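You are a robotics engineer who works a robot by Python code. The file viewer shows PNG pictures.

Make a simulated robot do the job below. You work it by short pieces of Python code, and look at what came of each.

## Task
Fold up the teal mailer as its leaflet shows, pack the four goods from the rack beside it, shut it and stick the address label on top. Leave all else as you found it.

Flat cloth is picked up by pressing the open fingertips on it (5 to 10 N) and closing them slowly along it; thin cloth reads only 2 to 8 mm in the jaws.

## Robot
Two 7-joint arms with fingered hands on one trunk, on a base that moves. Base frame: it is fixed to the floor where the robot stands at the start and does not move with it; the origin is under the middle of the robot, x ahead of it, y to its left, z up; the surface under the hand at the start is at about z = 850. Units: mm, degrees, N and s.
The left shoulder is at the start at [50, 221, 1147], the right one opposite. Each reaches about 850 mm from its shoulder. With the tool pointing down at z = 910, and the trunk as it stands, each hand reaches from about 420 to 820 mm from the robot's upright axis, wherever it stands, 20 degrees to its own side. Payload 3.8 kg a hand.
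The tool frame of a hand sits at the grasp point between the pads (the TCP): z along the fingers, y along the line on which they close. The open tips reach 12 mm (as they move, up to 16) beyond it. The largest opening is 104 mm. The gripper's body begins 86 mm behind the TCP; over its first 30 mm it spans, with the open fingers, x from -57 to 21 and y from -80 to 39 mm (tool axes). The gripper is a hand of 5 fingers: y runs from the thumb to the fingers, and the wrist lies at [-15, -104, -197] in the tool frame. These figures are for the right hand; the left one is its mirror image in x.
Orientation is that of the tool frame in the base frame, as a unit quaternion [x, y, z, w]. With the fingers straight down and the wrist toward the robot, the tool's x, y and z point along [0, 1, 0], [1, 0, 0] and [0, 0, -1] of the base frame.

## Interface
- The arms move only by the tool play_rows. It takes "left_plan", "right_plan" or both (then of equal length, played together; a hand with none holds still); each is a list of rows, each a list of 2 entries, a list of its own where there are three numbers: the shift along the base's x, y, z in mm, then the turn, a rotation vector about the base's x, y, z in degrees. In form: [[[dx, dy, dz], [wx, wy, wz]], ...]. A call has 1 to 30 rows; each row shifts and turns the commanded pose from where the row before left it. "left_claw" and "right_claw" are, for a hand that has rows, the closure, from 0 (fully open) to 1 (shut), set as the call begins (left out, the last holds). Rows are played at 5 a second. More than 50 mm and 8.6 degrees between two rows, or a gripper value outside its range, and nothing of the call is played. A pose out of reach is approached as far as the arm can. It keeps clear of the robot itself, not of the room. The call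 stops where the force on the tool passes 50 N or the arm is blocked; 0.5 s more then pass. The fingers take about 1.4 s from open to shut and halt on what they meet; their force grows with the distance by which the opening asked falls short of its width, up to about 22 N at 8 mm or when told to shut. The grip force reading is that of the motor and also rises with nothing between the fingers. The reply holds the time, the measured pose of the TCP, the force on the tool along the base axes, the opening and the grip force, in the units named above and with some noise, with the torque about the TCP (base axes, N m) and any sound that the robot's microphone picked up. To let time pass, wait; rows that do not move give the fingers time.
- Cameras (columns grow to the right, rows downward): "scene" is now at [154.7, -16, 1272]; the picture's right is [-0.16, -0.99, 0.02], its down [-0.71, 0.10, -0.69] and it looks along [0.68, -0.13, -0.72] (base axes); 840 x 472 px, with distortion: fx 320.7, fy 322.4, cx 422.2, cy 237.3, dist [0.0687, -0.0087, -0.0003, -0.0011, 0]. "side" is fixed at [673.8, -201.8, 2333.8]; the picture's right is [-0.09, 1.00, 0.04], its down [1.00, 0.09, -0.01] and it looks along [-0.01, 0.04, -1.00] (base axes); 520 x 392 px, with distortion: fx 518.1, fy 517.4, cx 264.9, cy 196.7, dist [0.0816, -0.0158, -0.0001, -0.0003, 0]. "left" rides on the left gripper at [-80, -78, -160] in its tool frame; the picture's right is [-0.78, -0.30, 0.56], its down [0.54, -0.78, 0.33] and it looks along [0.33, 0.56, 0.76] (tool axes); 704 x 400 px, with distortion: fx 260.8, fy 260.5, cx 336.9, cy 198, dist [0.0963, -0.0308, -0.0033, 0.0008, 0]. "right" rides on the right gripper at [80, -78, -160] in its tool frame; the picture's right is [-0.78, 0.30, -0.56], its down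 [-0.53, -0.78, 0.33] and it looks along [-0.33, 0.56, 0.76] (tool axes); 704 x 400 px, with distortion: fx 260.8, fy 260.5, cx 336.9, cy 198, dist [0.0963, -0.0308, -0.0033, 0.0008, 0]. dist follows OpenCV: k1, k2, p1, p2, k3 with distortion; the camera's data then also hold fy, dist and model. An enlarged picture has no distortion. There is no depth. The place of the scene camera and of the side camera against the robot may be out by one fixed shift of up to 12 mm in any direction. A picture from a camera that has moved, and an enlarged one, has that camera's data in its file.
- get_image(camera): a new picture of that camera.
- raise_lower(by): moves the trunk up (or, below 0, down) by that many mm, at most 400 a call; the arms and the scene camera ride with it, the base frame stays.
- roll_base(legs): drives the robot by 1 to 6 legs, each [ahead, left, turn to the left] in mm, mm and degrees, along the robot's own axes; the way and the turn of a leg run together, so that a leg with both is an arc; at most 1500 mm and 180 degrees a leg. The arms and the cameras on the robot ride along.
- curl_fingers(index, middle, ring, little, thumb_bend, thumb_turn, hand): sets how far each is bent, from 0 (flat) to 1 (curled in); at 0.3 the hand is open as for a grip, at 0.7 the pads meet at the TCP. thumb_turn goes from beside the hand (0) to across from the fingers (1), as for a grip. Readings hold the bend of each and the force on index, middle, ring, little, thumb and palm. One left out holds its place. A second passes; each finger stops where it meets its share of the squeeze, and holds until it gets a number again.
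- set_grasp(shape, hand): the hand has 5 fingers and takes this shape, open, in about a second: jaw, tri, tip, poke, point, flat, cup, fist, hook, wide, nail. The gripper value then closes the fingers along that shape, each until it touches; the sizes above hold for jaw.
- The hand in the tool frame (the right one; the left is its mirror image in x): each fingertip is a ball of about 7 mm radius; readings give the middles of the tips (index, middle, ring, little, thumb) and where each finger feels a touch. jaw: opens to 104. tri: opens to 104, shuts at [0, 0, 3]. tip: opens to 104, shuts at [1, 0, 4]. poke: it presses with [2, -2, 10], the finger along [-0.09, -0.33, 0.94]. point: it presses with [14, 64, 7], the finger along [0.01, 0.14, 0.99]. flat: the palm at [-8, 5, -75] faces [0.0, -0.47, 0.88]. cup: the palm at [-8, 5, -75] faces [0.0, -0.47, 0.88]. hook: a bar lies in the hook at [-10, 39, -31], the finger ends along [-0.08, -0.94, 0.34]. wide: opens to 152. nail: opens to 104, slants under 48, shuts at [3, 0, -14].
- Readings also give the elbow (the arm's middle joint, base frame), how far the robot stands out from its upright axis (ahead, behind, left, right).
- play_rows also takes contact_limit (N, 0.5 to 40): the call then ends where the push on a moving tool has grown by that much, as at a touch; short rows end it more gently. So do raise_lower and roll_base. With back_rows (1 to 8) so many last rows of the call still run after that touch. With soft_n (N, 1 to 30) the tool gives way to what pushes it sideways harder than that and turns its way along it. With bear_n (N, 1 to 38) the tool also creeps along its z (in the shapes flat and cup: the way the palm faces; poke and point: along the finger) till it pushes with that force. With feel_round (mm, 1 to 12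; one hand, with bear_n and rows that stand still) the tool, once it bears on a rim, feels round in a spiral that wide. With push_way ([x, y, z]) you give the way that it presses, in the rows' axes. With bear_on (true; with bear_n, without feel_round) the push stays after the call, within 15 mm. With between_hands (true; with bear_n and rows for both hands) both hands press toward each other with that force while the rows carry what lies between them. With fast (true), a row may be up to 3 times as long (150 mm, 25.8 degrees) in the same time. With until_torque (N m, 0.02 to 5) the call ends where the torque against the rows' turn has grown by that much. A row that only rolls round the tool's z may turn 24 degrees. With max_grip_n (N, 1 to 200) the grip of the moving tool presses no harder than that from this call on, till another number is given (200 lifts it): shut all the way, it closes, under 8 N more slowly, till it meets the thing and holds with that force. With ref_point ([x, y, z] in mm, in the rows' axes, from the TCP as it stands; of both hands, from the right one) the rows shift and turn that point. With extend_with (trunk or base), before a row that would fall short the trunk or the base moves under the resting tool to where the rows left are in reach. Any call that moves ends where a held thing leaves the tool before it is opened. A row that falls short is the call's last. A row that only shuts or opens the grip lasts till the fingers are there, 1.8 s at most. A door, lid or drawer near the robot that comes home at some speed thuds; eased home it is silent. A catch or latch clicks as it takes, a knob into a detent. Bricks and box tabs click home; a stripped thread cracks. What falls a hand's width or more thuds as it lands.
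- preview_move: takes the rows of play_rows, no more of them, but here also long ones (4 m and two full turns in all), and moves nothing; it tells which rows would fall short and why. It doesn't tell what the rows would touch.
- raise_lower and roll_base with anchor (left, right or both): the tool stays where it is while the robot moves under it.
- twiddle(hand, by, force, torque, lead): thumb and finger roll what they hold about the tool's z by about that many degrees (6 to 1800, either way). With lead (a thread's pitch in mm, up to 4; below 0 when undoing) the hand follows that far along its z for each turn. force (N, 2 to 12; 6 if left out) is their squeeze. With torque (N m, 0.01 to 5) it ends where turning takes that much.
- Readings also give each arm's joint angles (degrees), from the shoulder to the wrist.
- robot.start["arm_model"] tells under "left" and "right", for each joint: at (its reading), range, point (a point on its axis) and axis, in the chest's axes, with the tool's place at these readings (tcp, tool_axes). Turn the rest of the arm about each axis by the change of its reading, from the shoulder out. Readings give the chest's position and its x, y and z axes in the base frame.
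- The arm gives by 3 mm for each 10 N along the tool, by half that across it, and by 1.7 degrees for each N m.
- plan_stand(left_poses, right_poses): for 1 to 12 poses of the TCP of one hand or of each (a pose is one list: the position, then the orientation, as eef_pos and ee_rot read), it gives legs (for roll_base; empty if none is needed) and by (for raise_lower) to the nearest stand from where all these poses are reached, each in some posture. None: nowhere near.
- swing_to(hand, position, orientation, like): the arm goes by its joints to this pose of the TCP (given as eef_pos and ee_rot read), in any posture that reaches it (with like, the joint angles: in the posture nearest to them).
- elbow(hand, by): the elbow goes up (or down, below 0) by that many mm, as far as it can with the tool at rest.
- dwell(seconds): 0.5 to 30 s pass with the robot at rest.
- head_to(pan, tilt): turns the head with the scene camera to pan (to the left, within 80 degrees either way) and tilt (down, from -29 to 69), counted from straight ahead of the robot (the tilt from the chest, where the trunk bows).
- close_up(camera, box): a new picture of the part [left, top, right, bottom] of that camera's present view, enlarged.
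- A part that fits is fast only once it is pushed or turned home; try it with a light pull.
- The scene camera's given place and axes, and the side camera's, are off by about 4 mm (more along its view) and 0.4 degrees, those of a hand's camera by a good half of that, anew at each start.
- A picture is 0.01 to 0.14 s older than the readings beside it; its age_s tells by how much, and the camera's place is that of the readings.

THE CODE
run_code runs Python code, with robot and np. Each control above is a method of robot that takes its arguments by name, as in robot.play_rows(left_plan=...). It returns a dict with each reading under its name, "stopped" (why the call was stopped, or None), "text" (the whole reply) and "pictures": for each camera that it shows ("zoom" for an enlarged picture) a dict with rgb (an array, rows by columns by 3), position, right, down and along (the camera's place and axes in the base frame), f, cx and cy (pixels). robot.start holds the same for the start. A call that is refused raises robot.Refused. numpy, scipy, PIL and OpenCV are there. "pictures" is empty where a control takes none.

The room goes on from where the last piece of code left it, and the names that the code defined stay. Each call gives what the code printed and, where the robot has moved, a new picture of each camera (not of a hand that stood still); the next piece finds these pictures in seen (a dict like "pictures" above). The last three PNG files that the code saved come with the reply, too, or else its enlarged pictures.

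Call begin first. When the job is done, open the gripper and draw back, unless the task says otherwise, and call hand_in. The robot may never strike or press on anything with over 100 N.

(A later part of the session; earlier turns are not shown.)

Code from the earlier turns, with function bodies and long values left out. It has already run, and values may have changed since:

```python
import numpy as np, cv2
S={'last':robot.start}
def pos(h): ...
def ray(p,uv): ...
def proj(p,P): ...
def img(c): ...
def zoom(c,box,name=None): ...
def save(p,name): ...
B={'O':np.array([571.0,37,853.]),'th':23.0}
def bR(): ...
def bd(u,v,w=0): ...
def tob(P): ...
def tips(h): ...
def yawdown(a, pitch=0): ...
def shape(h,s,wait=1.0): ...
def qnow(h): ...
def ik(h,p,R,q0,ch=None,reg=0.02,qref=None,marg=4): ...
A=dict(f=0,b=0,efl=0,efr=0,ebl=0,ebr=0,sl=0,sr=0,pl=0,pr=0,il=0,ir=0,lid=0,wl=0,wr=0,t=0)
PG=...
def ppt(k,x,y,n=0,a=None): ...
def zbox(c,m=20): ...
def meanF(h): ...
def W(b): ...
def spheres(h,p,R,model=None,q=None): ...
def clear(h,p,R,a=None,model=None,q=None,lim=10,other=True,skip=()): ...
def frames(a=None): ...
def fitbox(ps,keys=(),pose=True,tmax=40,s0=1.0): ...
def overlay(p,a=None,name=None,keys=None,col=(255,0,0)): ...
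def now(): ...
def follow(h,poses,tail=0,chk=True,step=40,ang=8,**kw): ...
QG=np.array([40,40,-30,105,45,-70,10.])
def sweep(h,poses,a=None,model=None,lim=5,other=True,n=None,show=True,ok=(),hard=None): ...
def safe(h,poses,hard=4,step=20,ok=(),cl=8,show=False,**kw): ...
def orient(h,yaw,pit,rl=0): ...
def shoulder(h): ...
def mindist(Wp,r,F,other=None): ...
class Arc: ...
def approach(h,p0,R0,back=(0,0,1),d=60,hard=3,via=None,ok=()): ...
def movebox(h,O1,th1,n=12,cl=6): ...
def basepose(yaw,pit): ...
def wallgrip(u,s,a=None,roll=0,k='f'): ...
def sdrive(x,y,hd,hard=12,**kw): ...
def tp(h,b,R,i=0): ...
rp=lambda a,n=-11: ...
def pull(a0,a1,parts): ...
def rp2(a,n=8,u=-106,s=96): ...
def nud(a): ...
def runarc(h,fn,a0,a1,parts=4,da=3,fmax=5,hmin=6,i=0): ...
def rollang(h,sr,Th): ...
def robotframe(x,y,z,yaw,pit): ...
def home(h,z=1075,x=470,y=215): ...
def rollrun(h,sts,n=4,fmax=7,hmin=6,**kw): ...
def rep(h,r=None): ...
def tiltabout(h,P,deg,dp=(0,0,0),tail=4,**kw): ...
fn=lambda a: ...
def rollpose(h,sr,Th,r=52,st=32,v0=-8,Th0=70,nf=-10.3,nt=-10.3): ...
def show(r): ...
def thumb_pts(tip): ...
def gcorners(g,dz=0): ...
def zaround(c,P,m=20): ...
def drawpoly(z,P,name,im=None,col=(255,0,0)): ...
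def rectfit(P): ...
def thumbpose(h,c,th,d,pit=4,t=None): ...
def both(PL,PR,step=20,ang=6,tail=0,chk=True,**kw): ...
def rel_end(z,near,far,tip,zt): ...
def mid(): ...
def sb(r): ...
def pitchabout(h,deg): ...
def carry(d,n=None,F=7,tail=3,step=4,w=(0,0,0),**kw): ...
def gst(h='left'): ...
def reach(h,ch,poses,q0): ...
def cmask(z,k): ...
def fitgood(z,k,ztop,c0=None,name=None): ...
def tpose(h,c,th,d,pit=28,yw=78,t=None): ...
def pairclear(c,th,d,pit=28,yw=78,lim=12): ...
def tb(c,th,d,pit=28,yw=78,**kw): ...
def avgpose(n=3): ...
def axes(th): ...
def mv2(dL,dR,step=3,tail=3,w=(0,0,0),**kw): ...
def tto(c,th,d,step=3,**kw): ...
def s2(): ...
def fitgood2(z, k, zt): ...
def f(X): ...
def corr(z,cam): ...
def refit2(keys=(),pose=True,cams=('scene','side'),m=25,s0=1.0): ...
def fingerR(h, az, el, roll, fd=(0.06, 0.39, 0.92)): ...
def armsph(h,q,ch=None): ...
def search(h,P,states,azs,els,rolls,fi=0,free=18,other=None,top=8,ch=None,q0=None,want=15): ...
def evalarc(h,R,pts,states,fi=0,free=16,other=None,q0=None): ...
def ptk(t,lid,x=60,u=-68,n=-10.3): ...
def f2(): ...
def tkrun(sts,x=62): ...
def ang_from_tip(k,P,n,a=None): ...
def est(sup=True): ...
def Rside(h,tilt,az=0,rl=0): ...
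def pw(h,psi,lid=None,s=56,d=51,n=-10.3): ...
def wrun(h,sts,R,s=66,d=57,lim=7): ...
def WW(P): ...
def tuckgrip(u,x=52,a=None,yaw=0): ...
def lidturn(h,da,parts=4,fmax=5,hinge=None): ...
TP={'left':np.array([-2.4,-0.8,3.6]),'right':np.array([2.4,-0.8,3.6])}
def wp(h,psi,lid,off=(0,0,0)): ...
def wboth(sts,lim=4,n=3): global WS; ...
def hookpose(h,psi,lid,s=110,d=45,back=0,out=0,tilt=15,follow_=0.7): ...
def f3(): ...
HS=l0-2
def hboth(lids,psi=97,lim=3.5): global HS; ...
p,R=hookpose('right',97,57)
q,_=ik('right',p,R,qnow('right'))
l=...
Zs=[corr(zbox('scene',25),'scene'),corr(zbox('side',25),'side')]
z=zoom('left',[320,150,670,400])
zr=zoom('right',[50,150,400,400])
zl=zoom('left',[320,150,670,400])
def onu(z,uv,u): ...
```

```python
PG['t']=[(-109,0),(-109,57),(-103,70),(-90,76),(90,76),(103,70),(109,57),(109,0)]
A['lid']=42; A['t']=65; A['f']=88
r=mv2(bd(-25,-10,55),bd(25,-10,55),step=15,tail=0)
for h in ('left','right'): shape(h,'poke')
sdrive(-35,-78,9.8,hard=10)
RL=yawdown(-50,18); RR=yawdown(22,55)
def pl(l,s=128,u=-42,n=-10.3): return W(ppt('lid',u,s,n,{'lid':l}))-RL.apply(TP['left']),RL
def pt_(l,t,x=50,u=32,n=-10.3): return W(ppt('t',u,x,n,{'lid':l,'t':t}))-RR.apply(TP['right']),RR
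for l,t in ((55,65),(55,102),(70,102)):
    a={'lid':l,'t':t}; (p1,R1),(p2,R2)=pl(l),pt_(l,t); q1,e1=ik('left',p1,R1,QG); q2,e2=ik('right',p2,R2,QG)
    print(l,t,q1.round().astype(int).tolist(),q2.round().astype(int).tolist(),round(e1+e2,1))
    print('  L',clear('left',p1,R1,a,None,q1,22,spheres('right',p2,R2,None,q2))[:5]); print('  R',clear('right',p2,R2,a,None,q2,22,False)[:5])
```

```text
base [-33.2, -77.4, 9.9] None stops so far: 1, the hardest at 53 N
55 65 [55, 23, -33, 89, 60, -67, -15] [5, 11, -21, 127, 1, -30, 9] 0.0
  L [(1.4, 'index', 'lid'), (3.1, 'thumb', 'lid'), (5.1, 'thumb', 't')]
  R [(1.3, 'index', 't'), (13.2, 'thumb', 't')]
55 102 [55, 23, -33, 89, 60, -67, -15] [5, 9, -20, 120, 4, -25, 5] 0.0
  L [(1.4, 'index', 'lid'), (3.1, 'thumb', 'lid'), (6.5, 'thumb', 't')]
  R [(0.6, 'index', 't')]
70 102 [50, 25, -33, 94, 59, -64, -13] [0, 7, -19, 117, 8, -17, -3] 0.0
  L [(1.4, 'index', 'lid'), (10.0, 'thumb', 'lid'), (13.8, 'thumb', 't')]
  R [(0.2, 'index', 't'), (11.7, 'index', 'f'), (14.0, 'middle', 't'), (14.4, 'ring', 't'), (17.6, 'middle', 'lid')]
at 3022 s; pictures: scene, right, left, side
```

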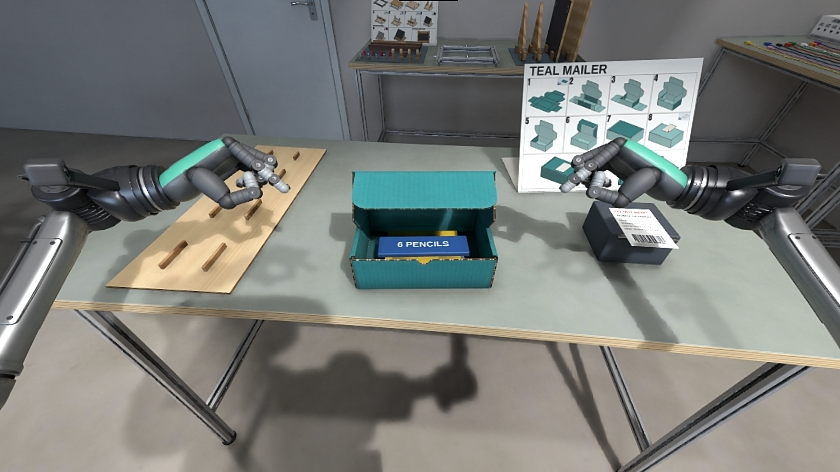

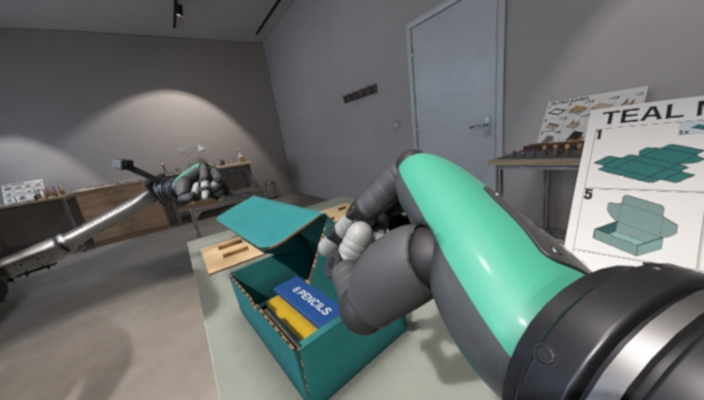

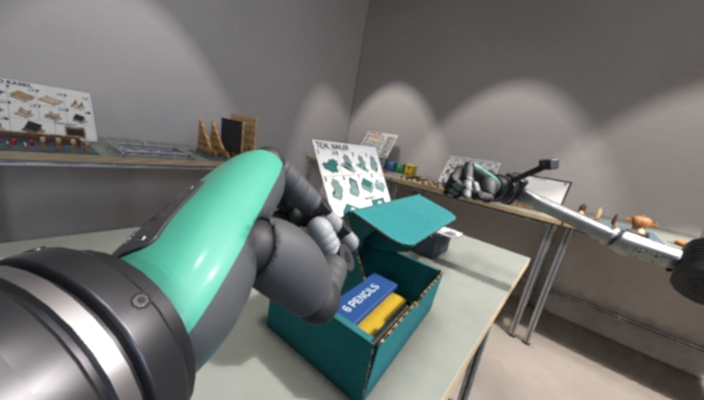

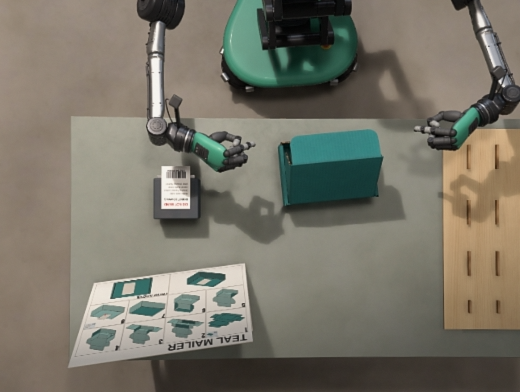

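```python
RL=yawdown(-80,12)
def pl(l,s=138,u=-42,n=-10.3): return W(ppt('lid',u,s,n,{'lid':l}))-RL.apply(TP['left']),RL
p0,_=pl(37)
safe('left',[(W([-200,10,250]),Rside('left',50,20)),(p0+[0,0,35],RL),(p0,RL)],hard=3,step=20,cl=None,show=True,tail=1)
for ls in ((40,43,46),(49,52,55)):
    r=follow('left',[pl(l) for l in ls],step=4,tail=3,contact_limit=5); f2()
A['lid']=54
p1,_=pt_(54.5,55)
safe('right',[(W([190,-90,220]),yawdown(50,45)),(p1+bd(0,-25,25),RR),(p1,RR)],hard=3,step=20,cl=None,show=True,tail=2); f2()
A['lid']=ang_from_tip('lid',tob(tips('left')[0]),-10.2)[0]; print(A['lid'])
Zs=refit2([],s0=0.4); z=zoom('left',[300,120,704,400]); overlay(z,name='c.png',keys=['t','f','lid'])
```

```text
leg 0 ikerr 0.0 q [56, 42, -25, 98, 53, -73, 63] []
 leg 1 ikerr 0.0 q [84, 11, -38, 45, 85, -86, -54] []
 leg 2 ikerr 0.0 q [80, 12, -38, 47, 84, -84, -56] []
    l tip [-39.0, -1.0, 190.0] ff [1.3, 0.1, 0.0, 0.0, 0.0, 0.0] F [-0.2, 0.8, 0.7] | r tip [204.0, -74.0, 212.0] ff [0.1, 0.0, 0.0, 0.1, 0.1, 0.0] F [-0.2, -0.5, 0.2]
    l tip [-42.0, -14.0, 173.0] ff [1.0, 0.0, 0.0, 0.1, 0.1, 0.0] F [0.4, 1.3, 1.3] | r tip [204.0, -74.0, 212.0] ff [0.0, 0.0, 0.0, 0.0, 0.0, 0.0] F [0.3, -0.1, -0.1]
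 leg 0 ikerr 0.0 q [17, 49, 0, 112, 102, -45, -41] []
 leg 1 ikerr 0.0 q [2, 3, -18, 134, 6, -37, -2] []
 leg 2 ikerr 0.0 q [4, 4, -18, 127, 8, -32, -3] []
    l tip [-41.0, -14.0, 174.0] ff [1.3, 0.0, 0.1, 0.0, 0.0, 0.0] F [0.2, 0.9, 0.8] | r tip [34.0, -88.0, 179.0] ff [0.0, 0.0, 0.1, 0.1, 0.1, 0.1] F [-0.0, -0.1, -0.1]
54.93915525863286
fit [573.   25.5 853. ] 10.6 {} 29565 1s
at 3036 s; pictures: scene, right, left, side, a.png, b.png, c.png
```

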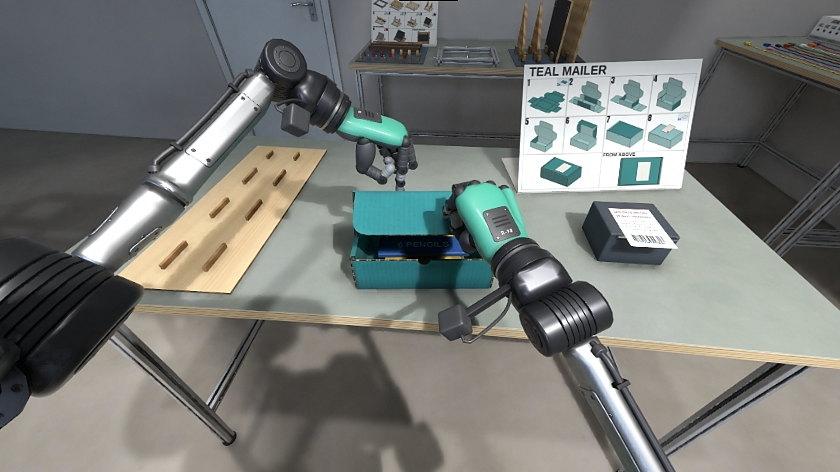

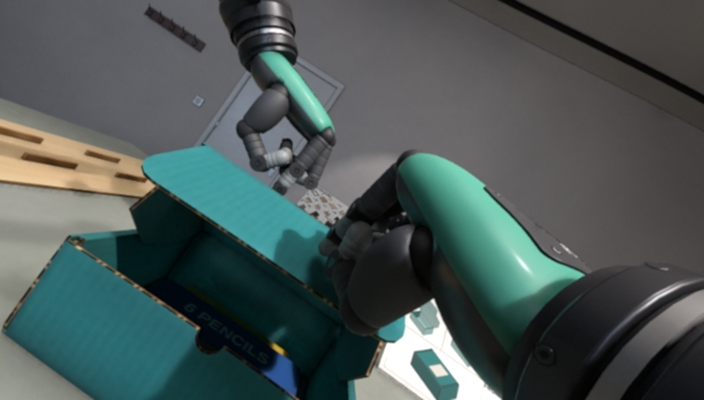

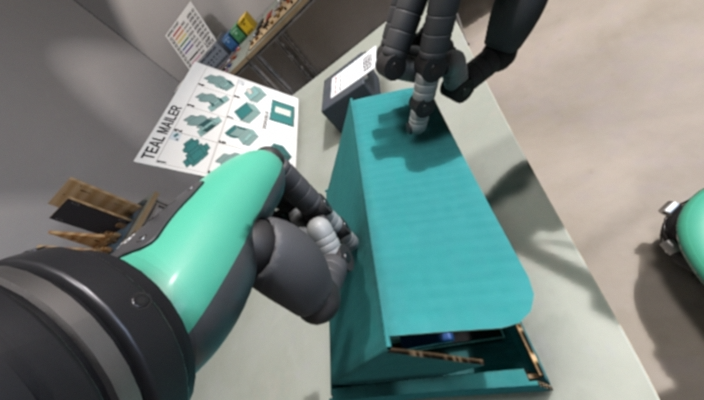

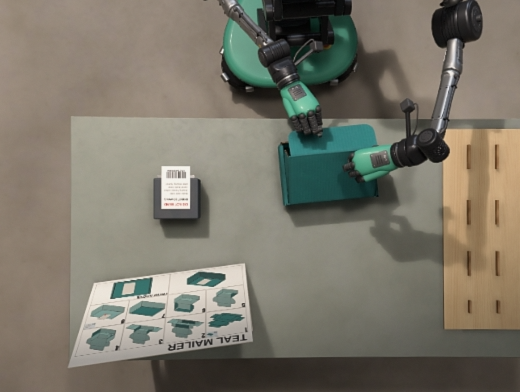

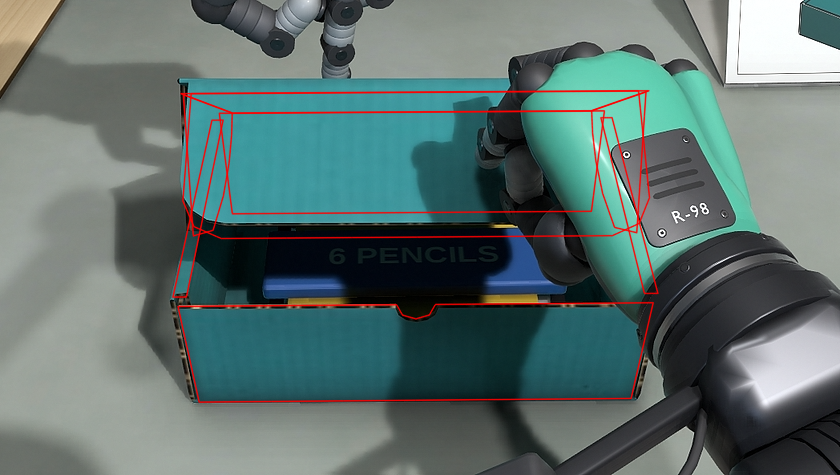

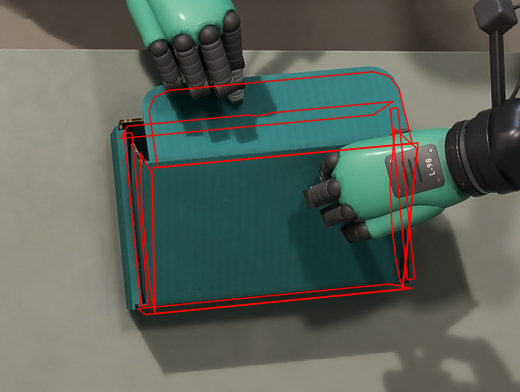

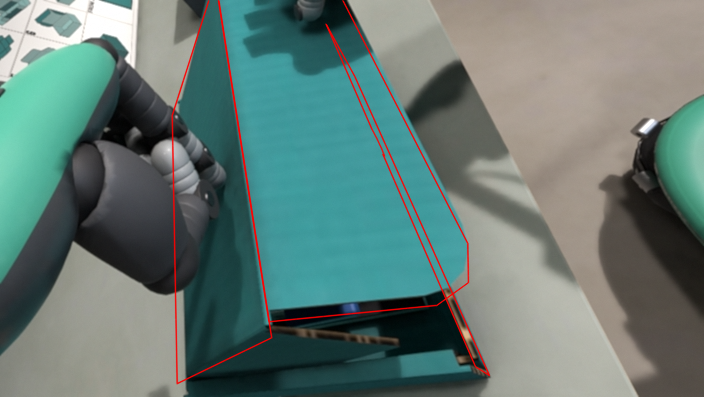

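```python
import glob
a=zbox('scene',25); save(a,'a.png')
save(img('left'),'b.png'); save(img('right'),'c.png')
print(PG)
```

```text
{'base': [(-126, -82), (126, -82), (126, 82), (-126, 82)], 'f': [(-122.5, 0), (122.5, 0), (122.5, 80), (10, 80), (7, 72), (0, 69), (-7, 72), (-10, 80), (-122.5, 80)], 'b': [(-122.5, 0), (122.5, 0), (122.5, 80), (-122.5, 80)], 'efl': [(2, 0), (2, 74), (4, 76.5), (62, 76.5), (75, 52), (78, 0)], 'efr': [(2, 0), (2, 74), (4, 76.5), (62, 76.5), (75, 52), (78, 0)], 'ebl': [(2, 0), (2, 74), (4, 76.5), (62, 76.5), (75, 52), (78, 0)], 'ebr': [(2, 0), (2, 74), (4, 76.5), (62, 76.5), (75, 52), (78, 0)], 'lid': [(-114, 0), (114, 0), (114, 159), (-114, 159)], 'wl': [(2, 0), (4, 14), (14, 32), (35, 52), (70, 71), (128, 71), (153, 0)], 'wr': [(2, 0), (4, 14), (14, 32), (35, 52), (70, 71), (128, 71), (153, 0)], 't': [(-109, 0), (-109, 57), (-103, 70), (-90, 76), (90, 76), (103, 70), (109, 57), (109, 0)], 'sl': [(-82.5, 0), (82.5, 0), (82.5, 80.5), (-82.5, 80.5)], 'pl': [(-78.5, 0), (78.5, 0), (78.5, 7), (-78.5, 7)], 'il': [(-78.5, 0), (78.5, 0), (76, 78), (-76, 78)], 'sr': [(-82.5, 0), (82.5, 0), (82.5, 80.5), (-82.5, 80.5)], 'pr': [(-78.5, 0), (78.5, 0), (78.5, 7), (-78.5, 7)], 'ir': [(-78.5, 0), (78.5, 0), (76, 78), (-76, 78)]}
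at 3036 s; pictures: a.png, b.png, c.png
```

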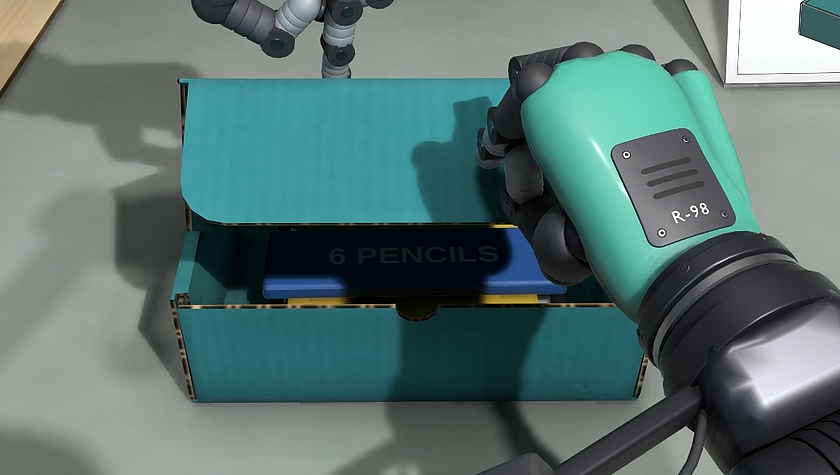

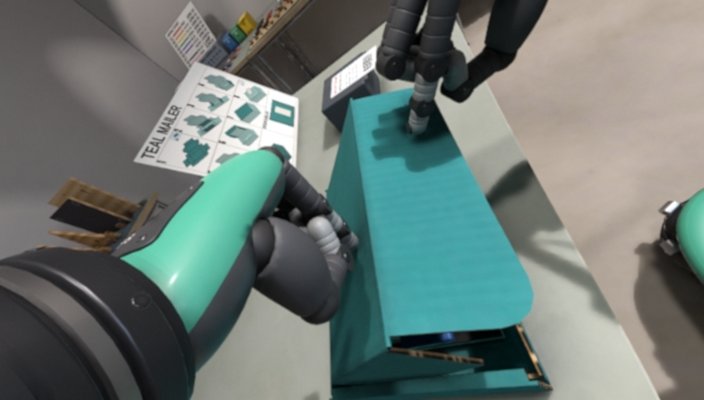

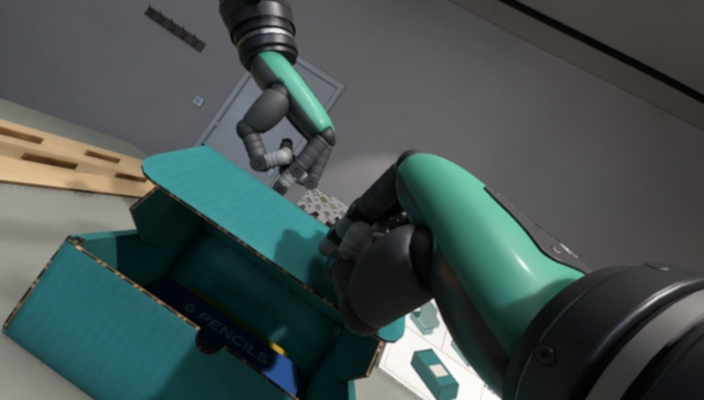

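```python
for t in [62,68,74,80]:
    r=follow('right',[pt_(54,t)],step=8,tail=3)
    print(t,np.round(meanF('right'),2),np.round(meanF('left'),2),S['last']['right_finger forces'],S['last']['left_finger forces'])
    if r['stopped'] or np.linalg.norm(meanF('right'))>5: break
a=zbox('scene',25); overlay(corr(a,'scene'),{'t':t,'lid':53},'a.png',keys=['lid','t','f'])
p=img('left'); overlay(p,{'t':t,'lid':53},'b.png',keys=['lid','t','f'])
```

```text
62 [ 0.08 -0.35 -0.15] [ 0.72 -0.07  0.53] [0.0, 0.1, 0.0, 0.0, 0.1, 0.1] [0.9, 0.1, 0.0, 0.0, 0.0, 0.1]
68 [-0.15  0.16  0.48] [ 0.94 -0.62  0.73] [0.8, 0.0, 0.1, 0.0, 0.1, 0.0] [0.9, 0.0, 0.1, 0.0, 0.0, 0.0]
74 [-0.55 -0.56  1.26] [ 0.07 -0.12  0.15] [1.5, 0.1, 0.0, 0.1, 0.1, 0.0] [0.1, 0.1, 0.1, 0.0, 0.0, 0.0]
80 [-0.81 -0.43  1.73] [-0.2   0.22  0.03] [2.2, 0.0, 0.0, 0.0, 0.1, 0.0] [0.1, 0.1, 0.0, 0.0, 0.0, 0.0]
at 3041 s; pictures: scene, right, side, a.png, b.png
```

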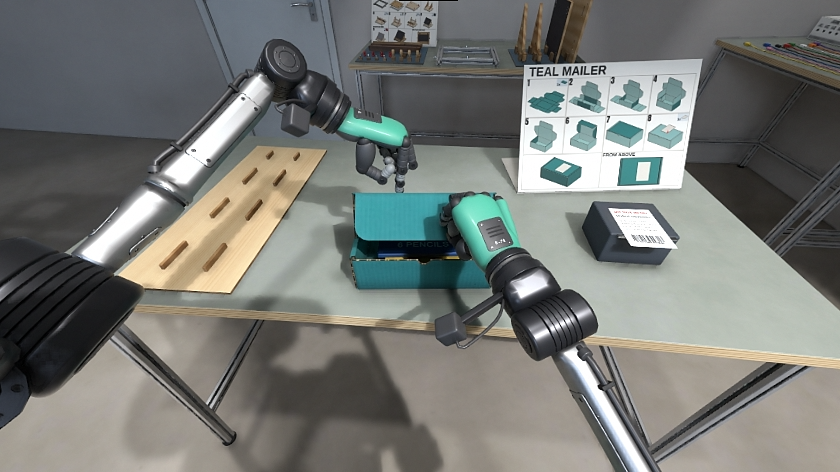

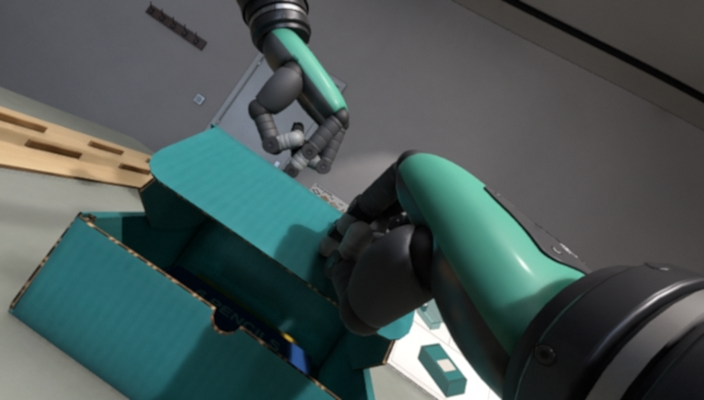

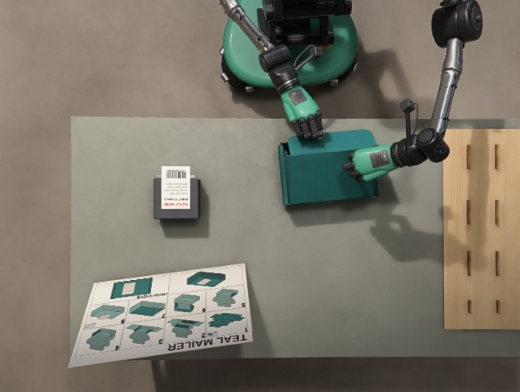

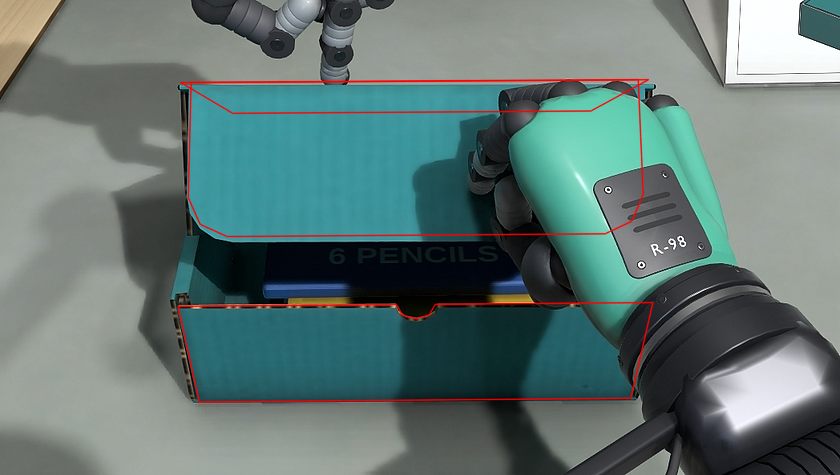

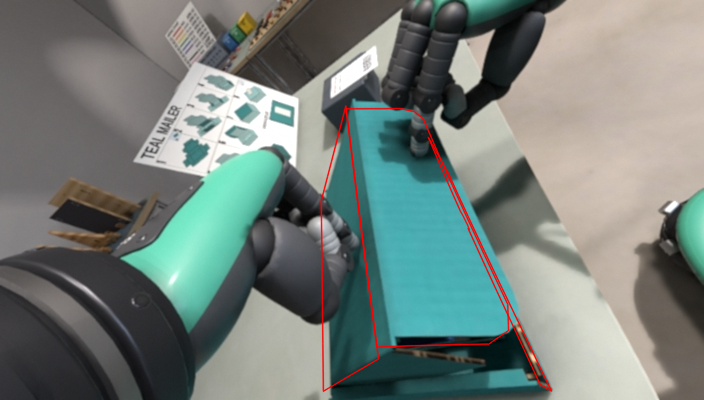

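```python
for t in [86,92,98,102]:
    r=follow('right',[pt_(55,t)],step=8,tail=3)
    print(t,np.round(meanF('right'),2),np.round(meanF('left'),2),S['last']['right_finger forces'],S['last']['left_finger forces'])
    if r['stopped'] or np.linalg.norm(meanF('right'))>5: break
a=zbox('scene',25); overlay(corr(a,'scene'),{'t':t,'lid':55},'a.png',keys=['lid','t','f'])
p=img('left'); overlay(p,{'t':t,'lid':55},'b.png',keys=['lid','t','f'])
p=img('right'); overlay(p,{'t':t,'lid':55},'c.png',keys=['lid','t','f'])
```

```text
86 [-1.47  0.58  1.81] [ 0.12 -0.01 -0.27] [2.6, 0.0, 0.0, 0.0, 0.1, 0.1] [0.0, 0.0, 0.0, 0.0, 0.1, 0.1]
92 [-2.05 -0.46  1.93] [-0.09 -0.09 -0.13] [2.7, 0.0, 0.1, 0.1, 0.0, 0.1] [0.1, 0.1, 0.0, 0.1, 0.0, 0.0]
98 [-1.92  0.08  1.78] [-0.27 -0.36 -0.08] [2.2, 0.0, 0.0, 0.0, 0.0, 0.1] [0.1, 0.0, 0.1, 0.0, 0.1, 0.1]
102 [-1.59 -0.69  1.63] [-0.07  0.06  0.01] [2.2, 0.0, 0.1, 0.1, 0.0, 0.1] [0.0, 0.0, 0.1, 0.0, 0.1, 0.0]
at 3046 s; pictures: scene, right, side, a.png, b.png, c.png
```

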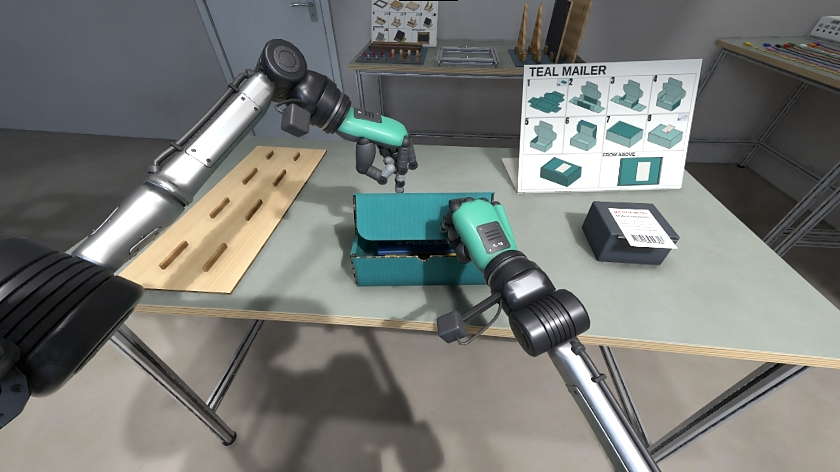

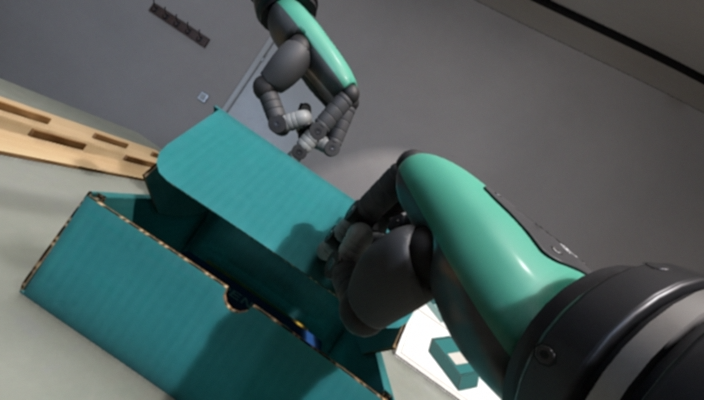

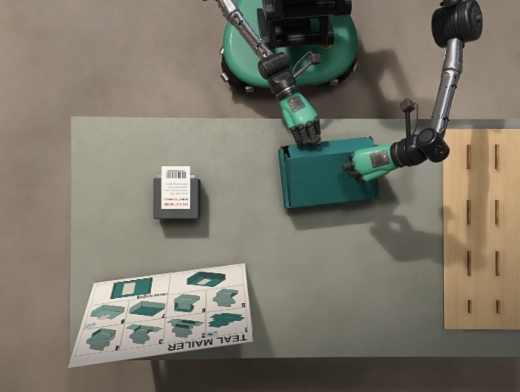

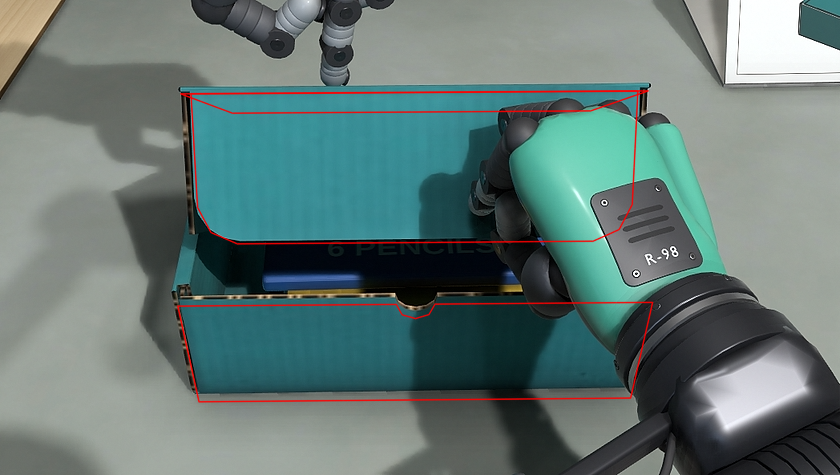

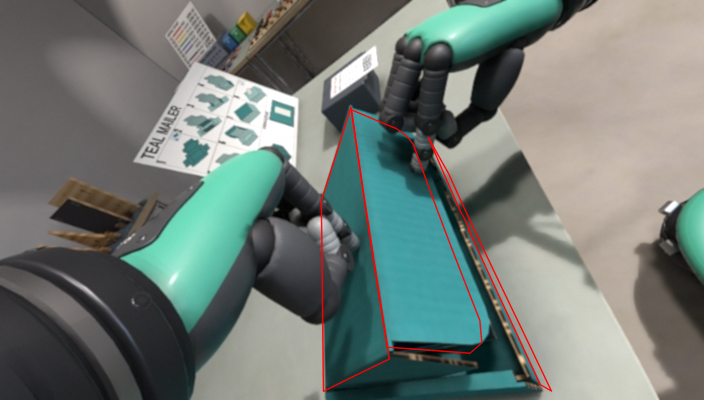

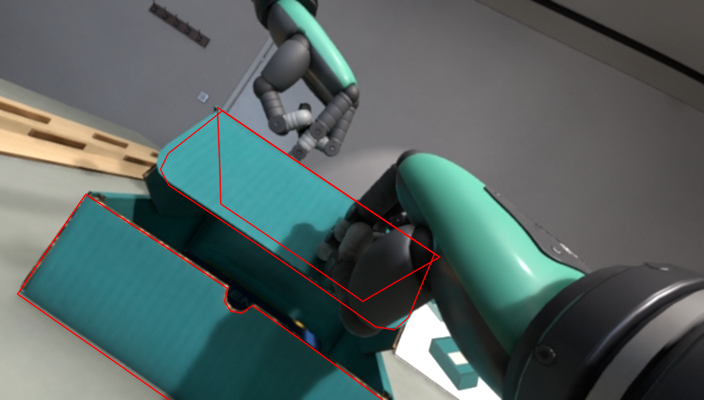

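```python
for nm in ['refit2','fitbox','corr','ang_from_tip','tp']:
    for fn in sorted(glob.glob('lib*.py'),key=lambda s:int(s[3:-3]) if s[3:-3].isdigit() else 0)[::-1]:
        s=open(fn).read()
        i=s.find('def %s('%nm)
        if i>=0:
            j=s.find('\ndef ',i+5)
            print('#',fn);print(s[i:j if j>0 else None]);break
zl=zoom('left',[330,270,570,400]); save(zl,'a.png')
zr=zoom('right',[0,90,440,400]); save(zr,'b.png')
print(zl['rgb'].shape,zr['rgb'].shape)
```

```text
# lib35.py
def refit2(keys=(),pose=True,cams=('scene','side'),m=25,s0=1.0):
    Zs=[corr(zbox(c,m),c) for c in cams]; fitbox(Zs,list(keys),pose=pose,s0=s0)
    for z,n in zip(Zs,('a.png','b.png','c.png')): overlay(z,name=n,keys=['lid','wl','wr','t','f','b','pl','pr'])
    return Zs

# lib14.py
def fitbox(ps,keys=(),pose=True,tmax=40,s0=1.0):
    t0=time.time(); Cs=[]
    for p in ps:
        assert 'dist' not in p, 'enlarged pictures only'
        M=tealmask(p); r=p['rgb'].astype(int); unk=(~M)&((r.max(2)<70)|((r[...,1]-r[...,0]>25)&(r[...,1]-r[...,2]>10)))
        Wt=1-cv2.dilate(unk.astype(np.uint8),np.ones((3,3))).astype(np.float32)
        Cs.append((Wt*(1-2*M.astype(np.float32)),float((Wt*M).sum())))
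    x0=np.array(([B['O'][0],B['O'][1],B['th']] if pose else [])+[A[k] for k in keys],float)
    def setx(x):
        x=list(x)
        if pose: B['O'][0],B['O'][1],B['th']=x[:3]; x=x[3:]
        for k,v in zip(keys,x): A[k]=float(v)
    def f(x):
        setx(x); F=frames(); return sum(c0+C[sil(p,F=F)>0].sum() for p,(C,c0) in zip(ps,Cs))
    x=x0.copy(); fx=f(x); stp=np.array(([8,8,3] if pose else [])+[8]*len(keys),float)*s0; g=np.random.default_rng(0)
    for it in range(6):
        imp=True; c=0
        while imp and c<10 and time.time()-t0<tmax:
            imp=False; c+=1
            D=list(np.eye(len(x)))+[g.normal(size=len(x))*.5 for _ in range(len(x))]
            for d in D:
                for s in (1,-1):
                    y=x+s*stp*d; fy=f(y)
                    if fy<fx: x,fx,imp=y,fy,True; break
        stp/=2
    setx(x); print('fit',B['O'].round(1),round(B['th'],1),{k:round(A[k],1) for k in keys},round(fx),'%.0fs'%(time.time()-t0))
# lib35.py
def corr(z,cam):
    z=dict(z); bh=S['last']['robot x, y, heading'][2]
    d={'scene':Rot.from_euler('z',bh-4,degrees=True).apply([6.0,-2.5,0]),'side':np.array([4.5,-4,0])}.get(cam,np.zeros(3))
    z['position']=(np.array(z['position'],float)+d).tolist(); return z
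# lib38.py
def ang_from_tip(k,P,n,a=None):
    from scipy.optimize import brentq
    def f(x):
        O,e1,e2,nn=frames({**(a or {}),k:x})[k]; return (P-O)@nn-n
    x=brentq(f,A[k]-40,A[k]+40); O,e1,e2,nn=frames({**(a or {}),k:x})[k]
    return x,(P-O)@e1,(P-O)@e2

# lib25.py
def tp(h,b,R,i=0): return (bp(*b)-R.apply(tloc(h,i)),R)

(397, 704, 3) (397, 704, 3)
at 3046 s; pictures: a.png, b.png
```

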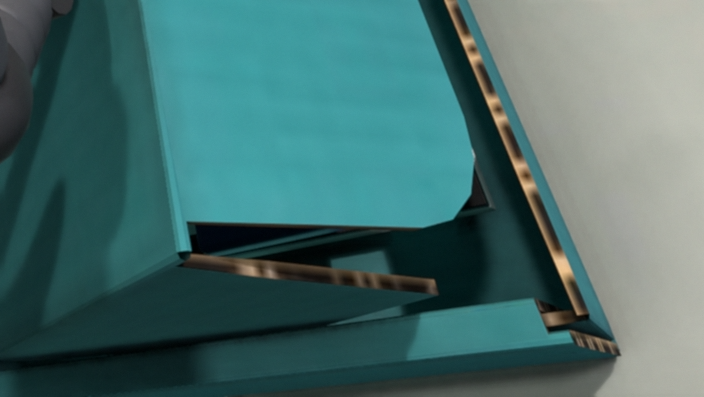

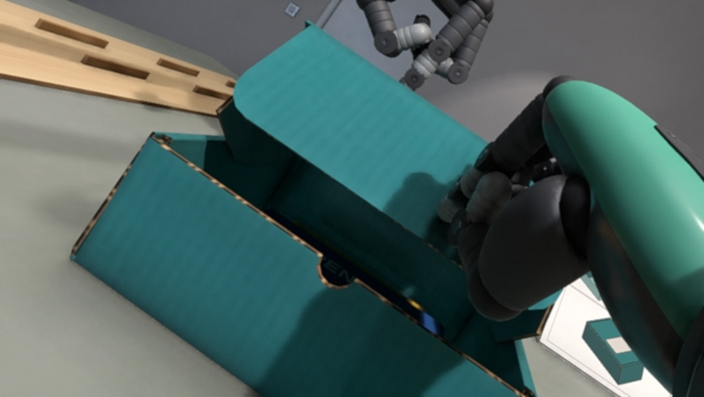

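```python
from scipy.optimize import least_squares
def ptfit(obs,keys,pose=True):
    x0=np.array(([B['O'][0],B['O'][1],B['th']] if pose else [])+[A[k] for k in keys],float)
    def setx(x):
        x=list(x)
        if pose: B['O'][0],B['O'][1],B['th']=x[:3]; x=x[3:]
        for k,v in zip(keys,x): A[k]=float(v)
    def f(x):
        setx(x); return np.concatenate([proj(z,np.array([W(ppt(*q))]))[0]-uv for z,q,uv in obs])
    s=least_squares(f,x0,loss='soft_l1',f_scale=3); setx(s.x)
    print(B['O'].round(1),round(B['th'],1),{k:round(A[k],1) for k in keys}); print(s.fun.reshape(-1,2).round(0).tolist())
for k,x,y in [('lid',-114,159),('t',-109,57),('f',-122.5,80),('f',-122.5,0)]: print(k,ppt(k,x,y).round(1),frames()[k][3].round(2))
A['t']=97
Bold=dict(O=B['O'].copy(),th=B['th'])
obs=[(zl,('lid',-114,159,-1.5),(186,258)),(zl,('t',-109,0,-1.5),(188,223)),(zl,('t',-109,57,-1.5),(420,228)),(zl,('t',-103,70,-1.5),(455,218)),(zl,('t',-90,76,-1.5),(472,192)),
     (zl,('f',-122.5,80,0),(583,316)),
     (zr,('lid',-114,159,-1.5),(307,22)),(zr,('f',-122.5,80,0),(155,137)),(zr,('f',-122.5,0,-1.5),(74,256)),(zr,('t',-109,57,-1.5),(237,82)),(zr,('t',-103,70,-1.5),(233,98)),(zr,('t',-90,76,-1.5),(245,117)),
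     (zr,('f',0,69,-1.5),(330,284))]
ptfit(obs,['lid','t','f','b'])
overlay(zl,name='a.png',keys=['lid','t','f','wl','pl','sl']); overlay(zr,name='b.png',keys=['lid','t','f','wl','pl']); overlay(corr(zbox('scene',25),'scene'),name='c.png',keys=['lid','t','f','pl','pr'])
print(ang_from_tip('t',tob(tips('right')[0]),-8.5),ang_from_tip('lid',tob(tips('left')[0]),-8.5))
```

```text
lid [-114.   -37.4  179. ] [ 0.   -0.62 -0.78]
t [-109.   -88.5  153.6] [ 0.    0.45 -0.9 ]
f [-122.5  -84.8   80. ] [0.   1.   0.03]
f [-122.5  -82.     0. ] [0.   1.   0.03]
[575.4  23.1 853. ] 9.3 {'lid': 49.9, 't': 104.4, 'f': 88.3, 'b': 91.7}
[[-4.0, 1.0], [3.0, 0.0], [5.0, 15.0], [3.0, -4.0], [-18.0, -42.0], [0.0, 17.0], [4.0, -1.0], [3.0, -1.0], [1.0, 3.0], [9.0, 1.0], [3.0, 6.0], [1.0, 7.0], [-2.0, 2.0]]
(103.38464248643727, np.float64(31.407044081584218), np.float64(48.817670186896414)) (47.87675110734074, np.float64(-42.74722046671906), np.float64(133.29560921140808))
at 3046 s; pictures: a.png, b.png, c.png
```

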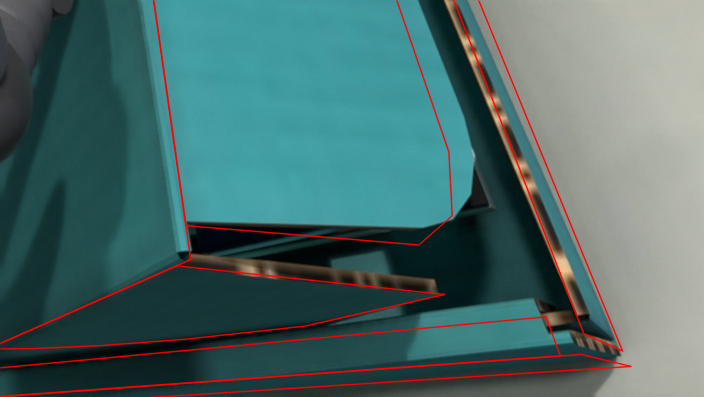

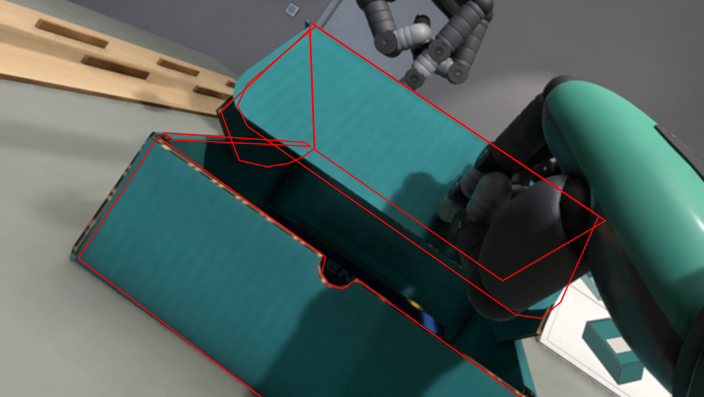

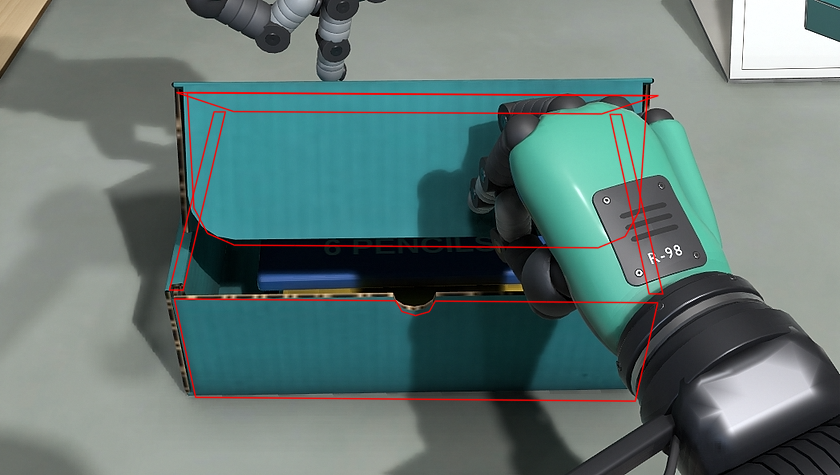

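```python
B['O']=Bold['O'].copy(); B['th']=Bold['th']; B['O']+=bd(0,7,0) if bd.__code__.co_argcount==3 else bd([0,7,0])
A.update(b=86.5,f=88,lid=55,t=96)
print(B,ang_from_tip('t',tob(tips('right')[0]),-10.3),ang_from_tip('lid',tob(tips('left')[0]),-10.3))
print(pl(55)[0].round(1),pos('left'),pt_(55,96)[0].round(1),pos('right'))
for l,t in [(57.5,97),(60,99)]:
    r=both([pl(l)],[pt_(l,t)],step=6,tail=3)
    print(l,t,np.round(meanF('right'),2),np.round(meanF('left'),2),S['last']['right_finger forces'],S['last']['left_finger forces'])
    if r['stopped']: break
A.update(lid=l,t=t)
overlay(corr(zbox('scene',25),'scene'),name='a.png',keys=['lid','t','f'])
save(zoom('left',[330,200,610,400]),'b.png'); save(zoom('right',[0,90,440,400]),'c.png')
```

```text
{'O': array([579.92816534,  26.78795503, 853.        ]), 'th': np.float64(10.569814557768833)} (93.0867175690531, np.float64(32.52197266150266), np.float64(57.069856093768124)) (56.71381031361034, np.float64(-40.34886864388096), np.float64(141.6684142955871))
[ 560.    66.2 1030.5] [ 555.    64.2 1029.1] [513.1 -21.4 997.9] [509.6 -22.5 995.3]
57.5 97 [-2.38 -0.79  1.2 ] [0.33 0.09 0.55] [2.5, 0.1, 0.1, 0.1, 0.0, 0.0] [0.6, 0.0, 0.0, 0.0, 0.0, 0.0]
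60 99 [-1.61 -0.34  1.32] [ 0.38 -0.3   0.6 ] [1.9, 0.1, 0.0, 0.0, 0.0, 0.1] [0.3, 0.0, 0.0, 0.1, 0.0, 0.0]
at 3049 s; pictures: scene, right, left, side, a.png, b.png, c.png
```

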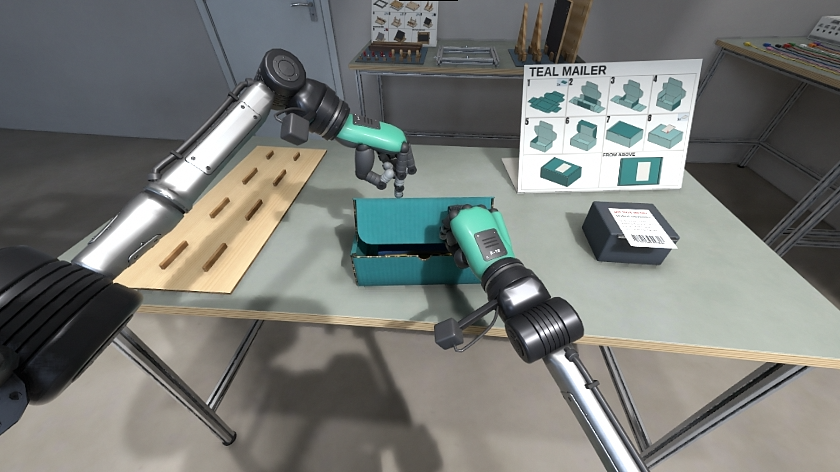

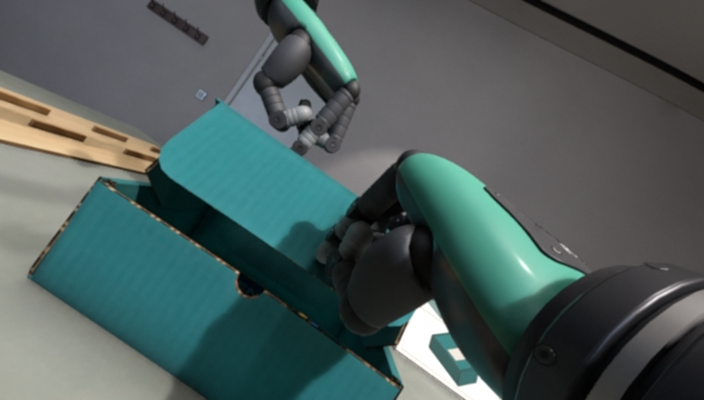

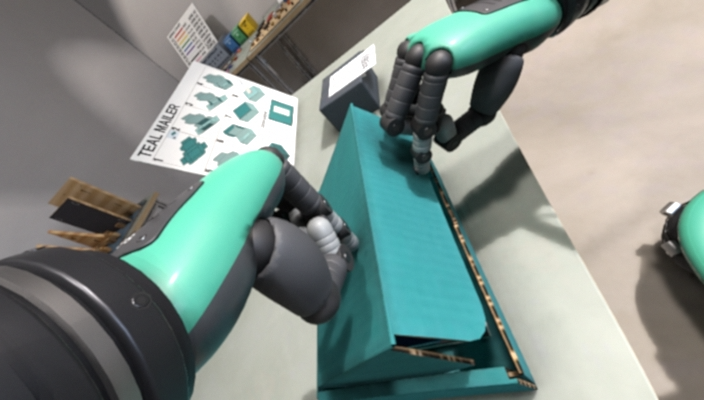

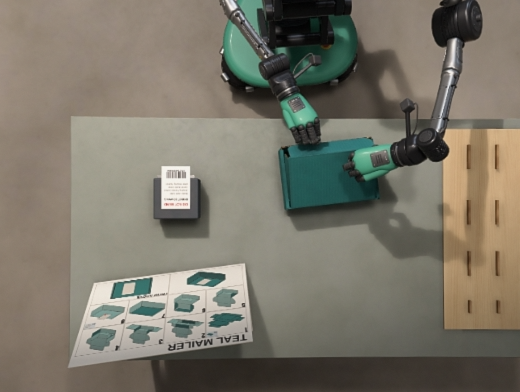

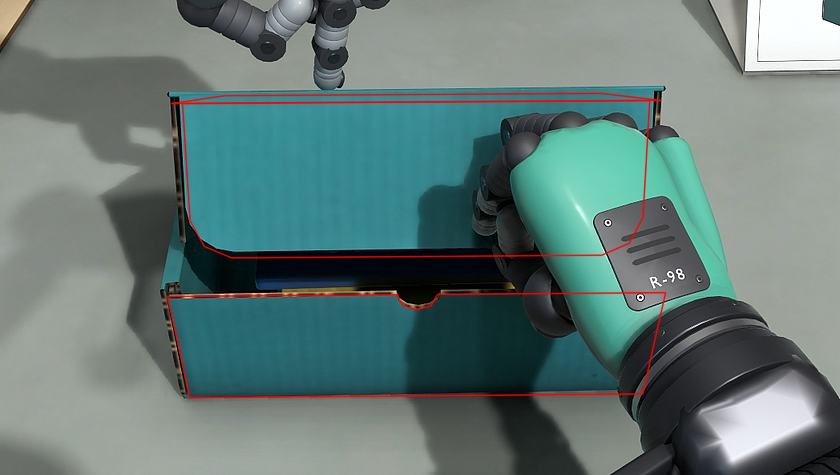

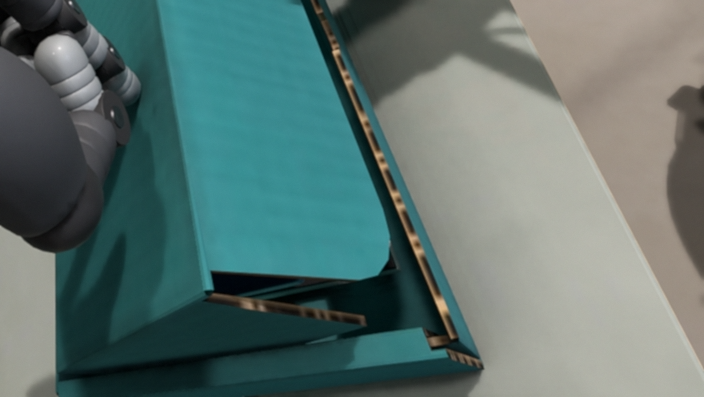

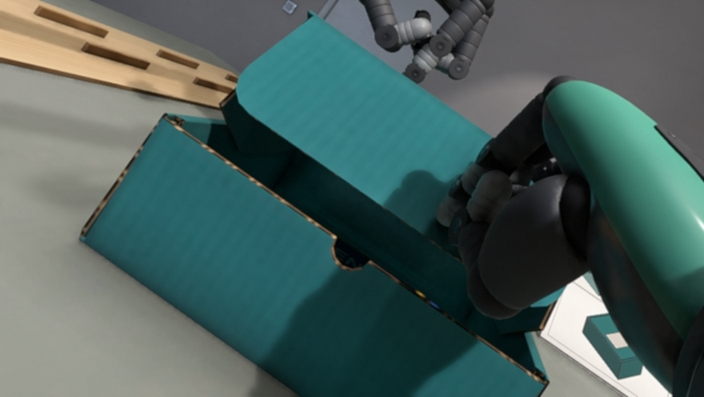

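```python
for l,t in [(63,100),(66,101)]:
    r=both([pl(l+1)],[pt_(l,t)],step=6,tail=3)
    print(l,t,np.round(meanF('right'),2),np.round(meanF('left'),2),S['last']['right_finger forces'],S['last']['left_finger forces'])
    if r['stopped']: break
A.update(lid=l,t=t)
print(np.array([tob(q) for q in tips('right')]).round(0))
overlay(corr(zbox('scene',25),'scene'),name='a.png',keys=['lid','t','f'])
save(zoom('left',[300,120,610,400]),'b.png'); save(zoom('right',[0,90,440,400]),'c.png')
```

```text
63 100 [-1.6  -0.55  0.16] [1.   0.39 1.43] [1.5, 0.1, 0.0, 0.0, 0.1, 0.1] [0.8, 0.1, 0.1, 0.0, 0.1, 0.0]
66 101 [-2.1  -0.2   0.77] [ 0.49 -0.18  1.  ] [1.9, 0.1, 0.1, 0.0, 0.1, 0.1] [1.3, 0.1, 0.0, 0.0, 0.1, 0.0]
[[  32.  -87.  104.]
 [  57. -115.  135.]
 [  75. -116.  136.]
 [  88. -119.  139.]
 [  41. -115.  132.]]
at 3052 s; pictures: scene, right, left, side, a.png, b.png, c.png
```

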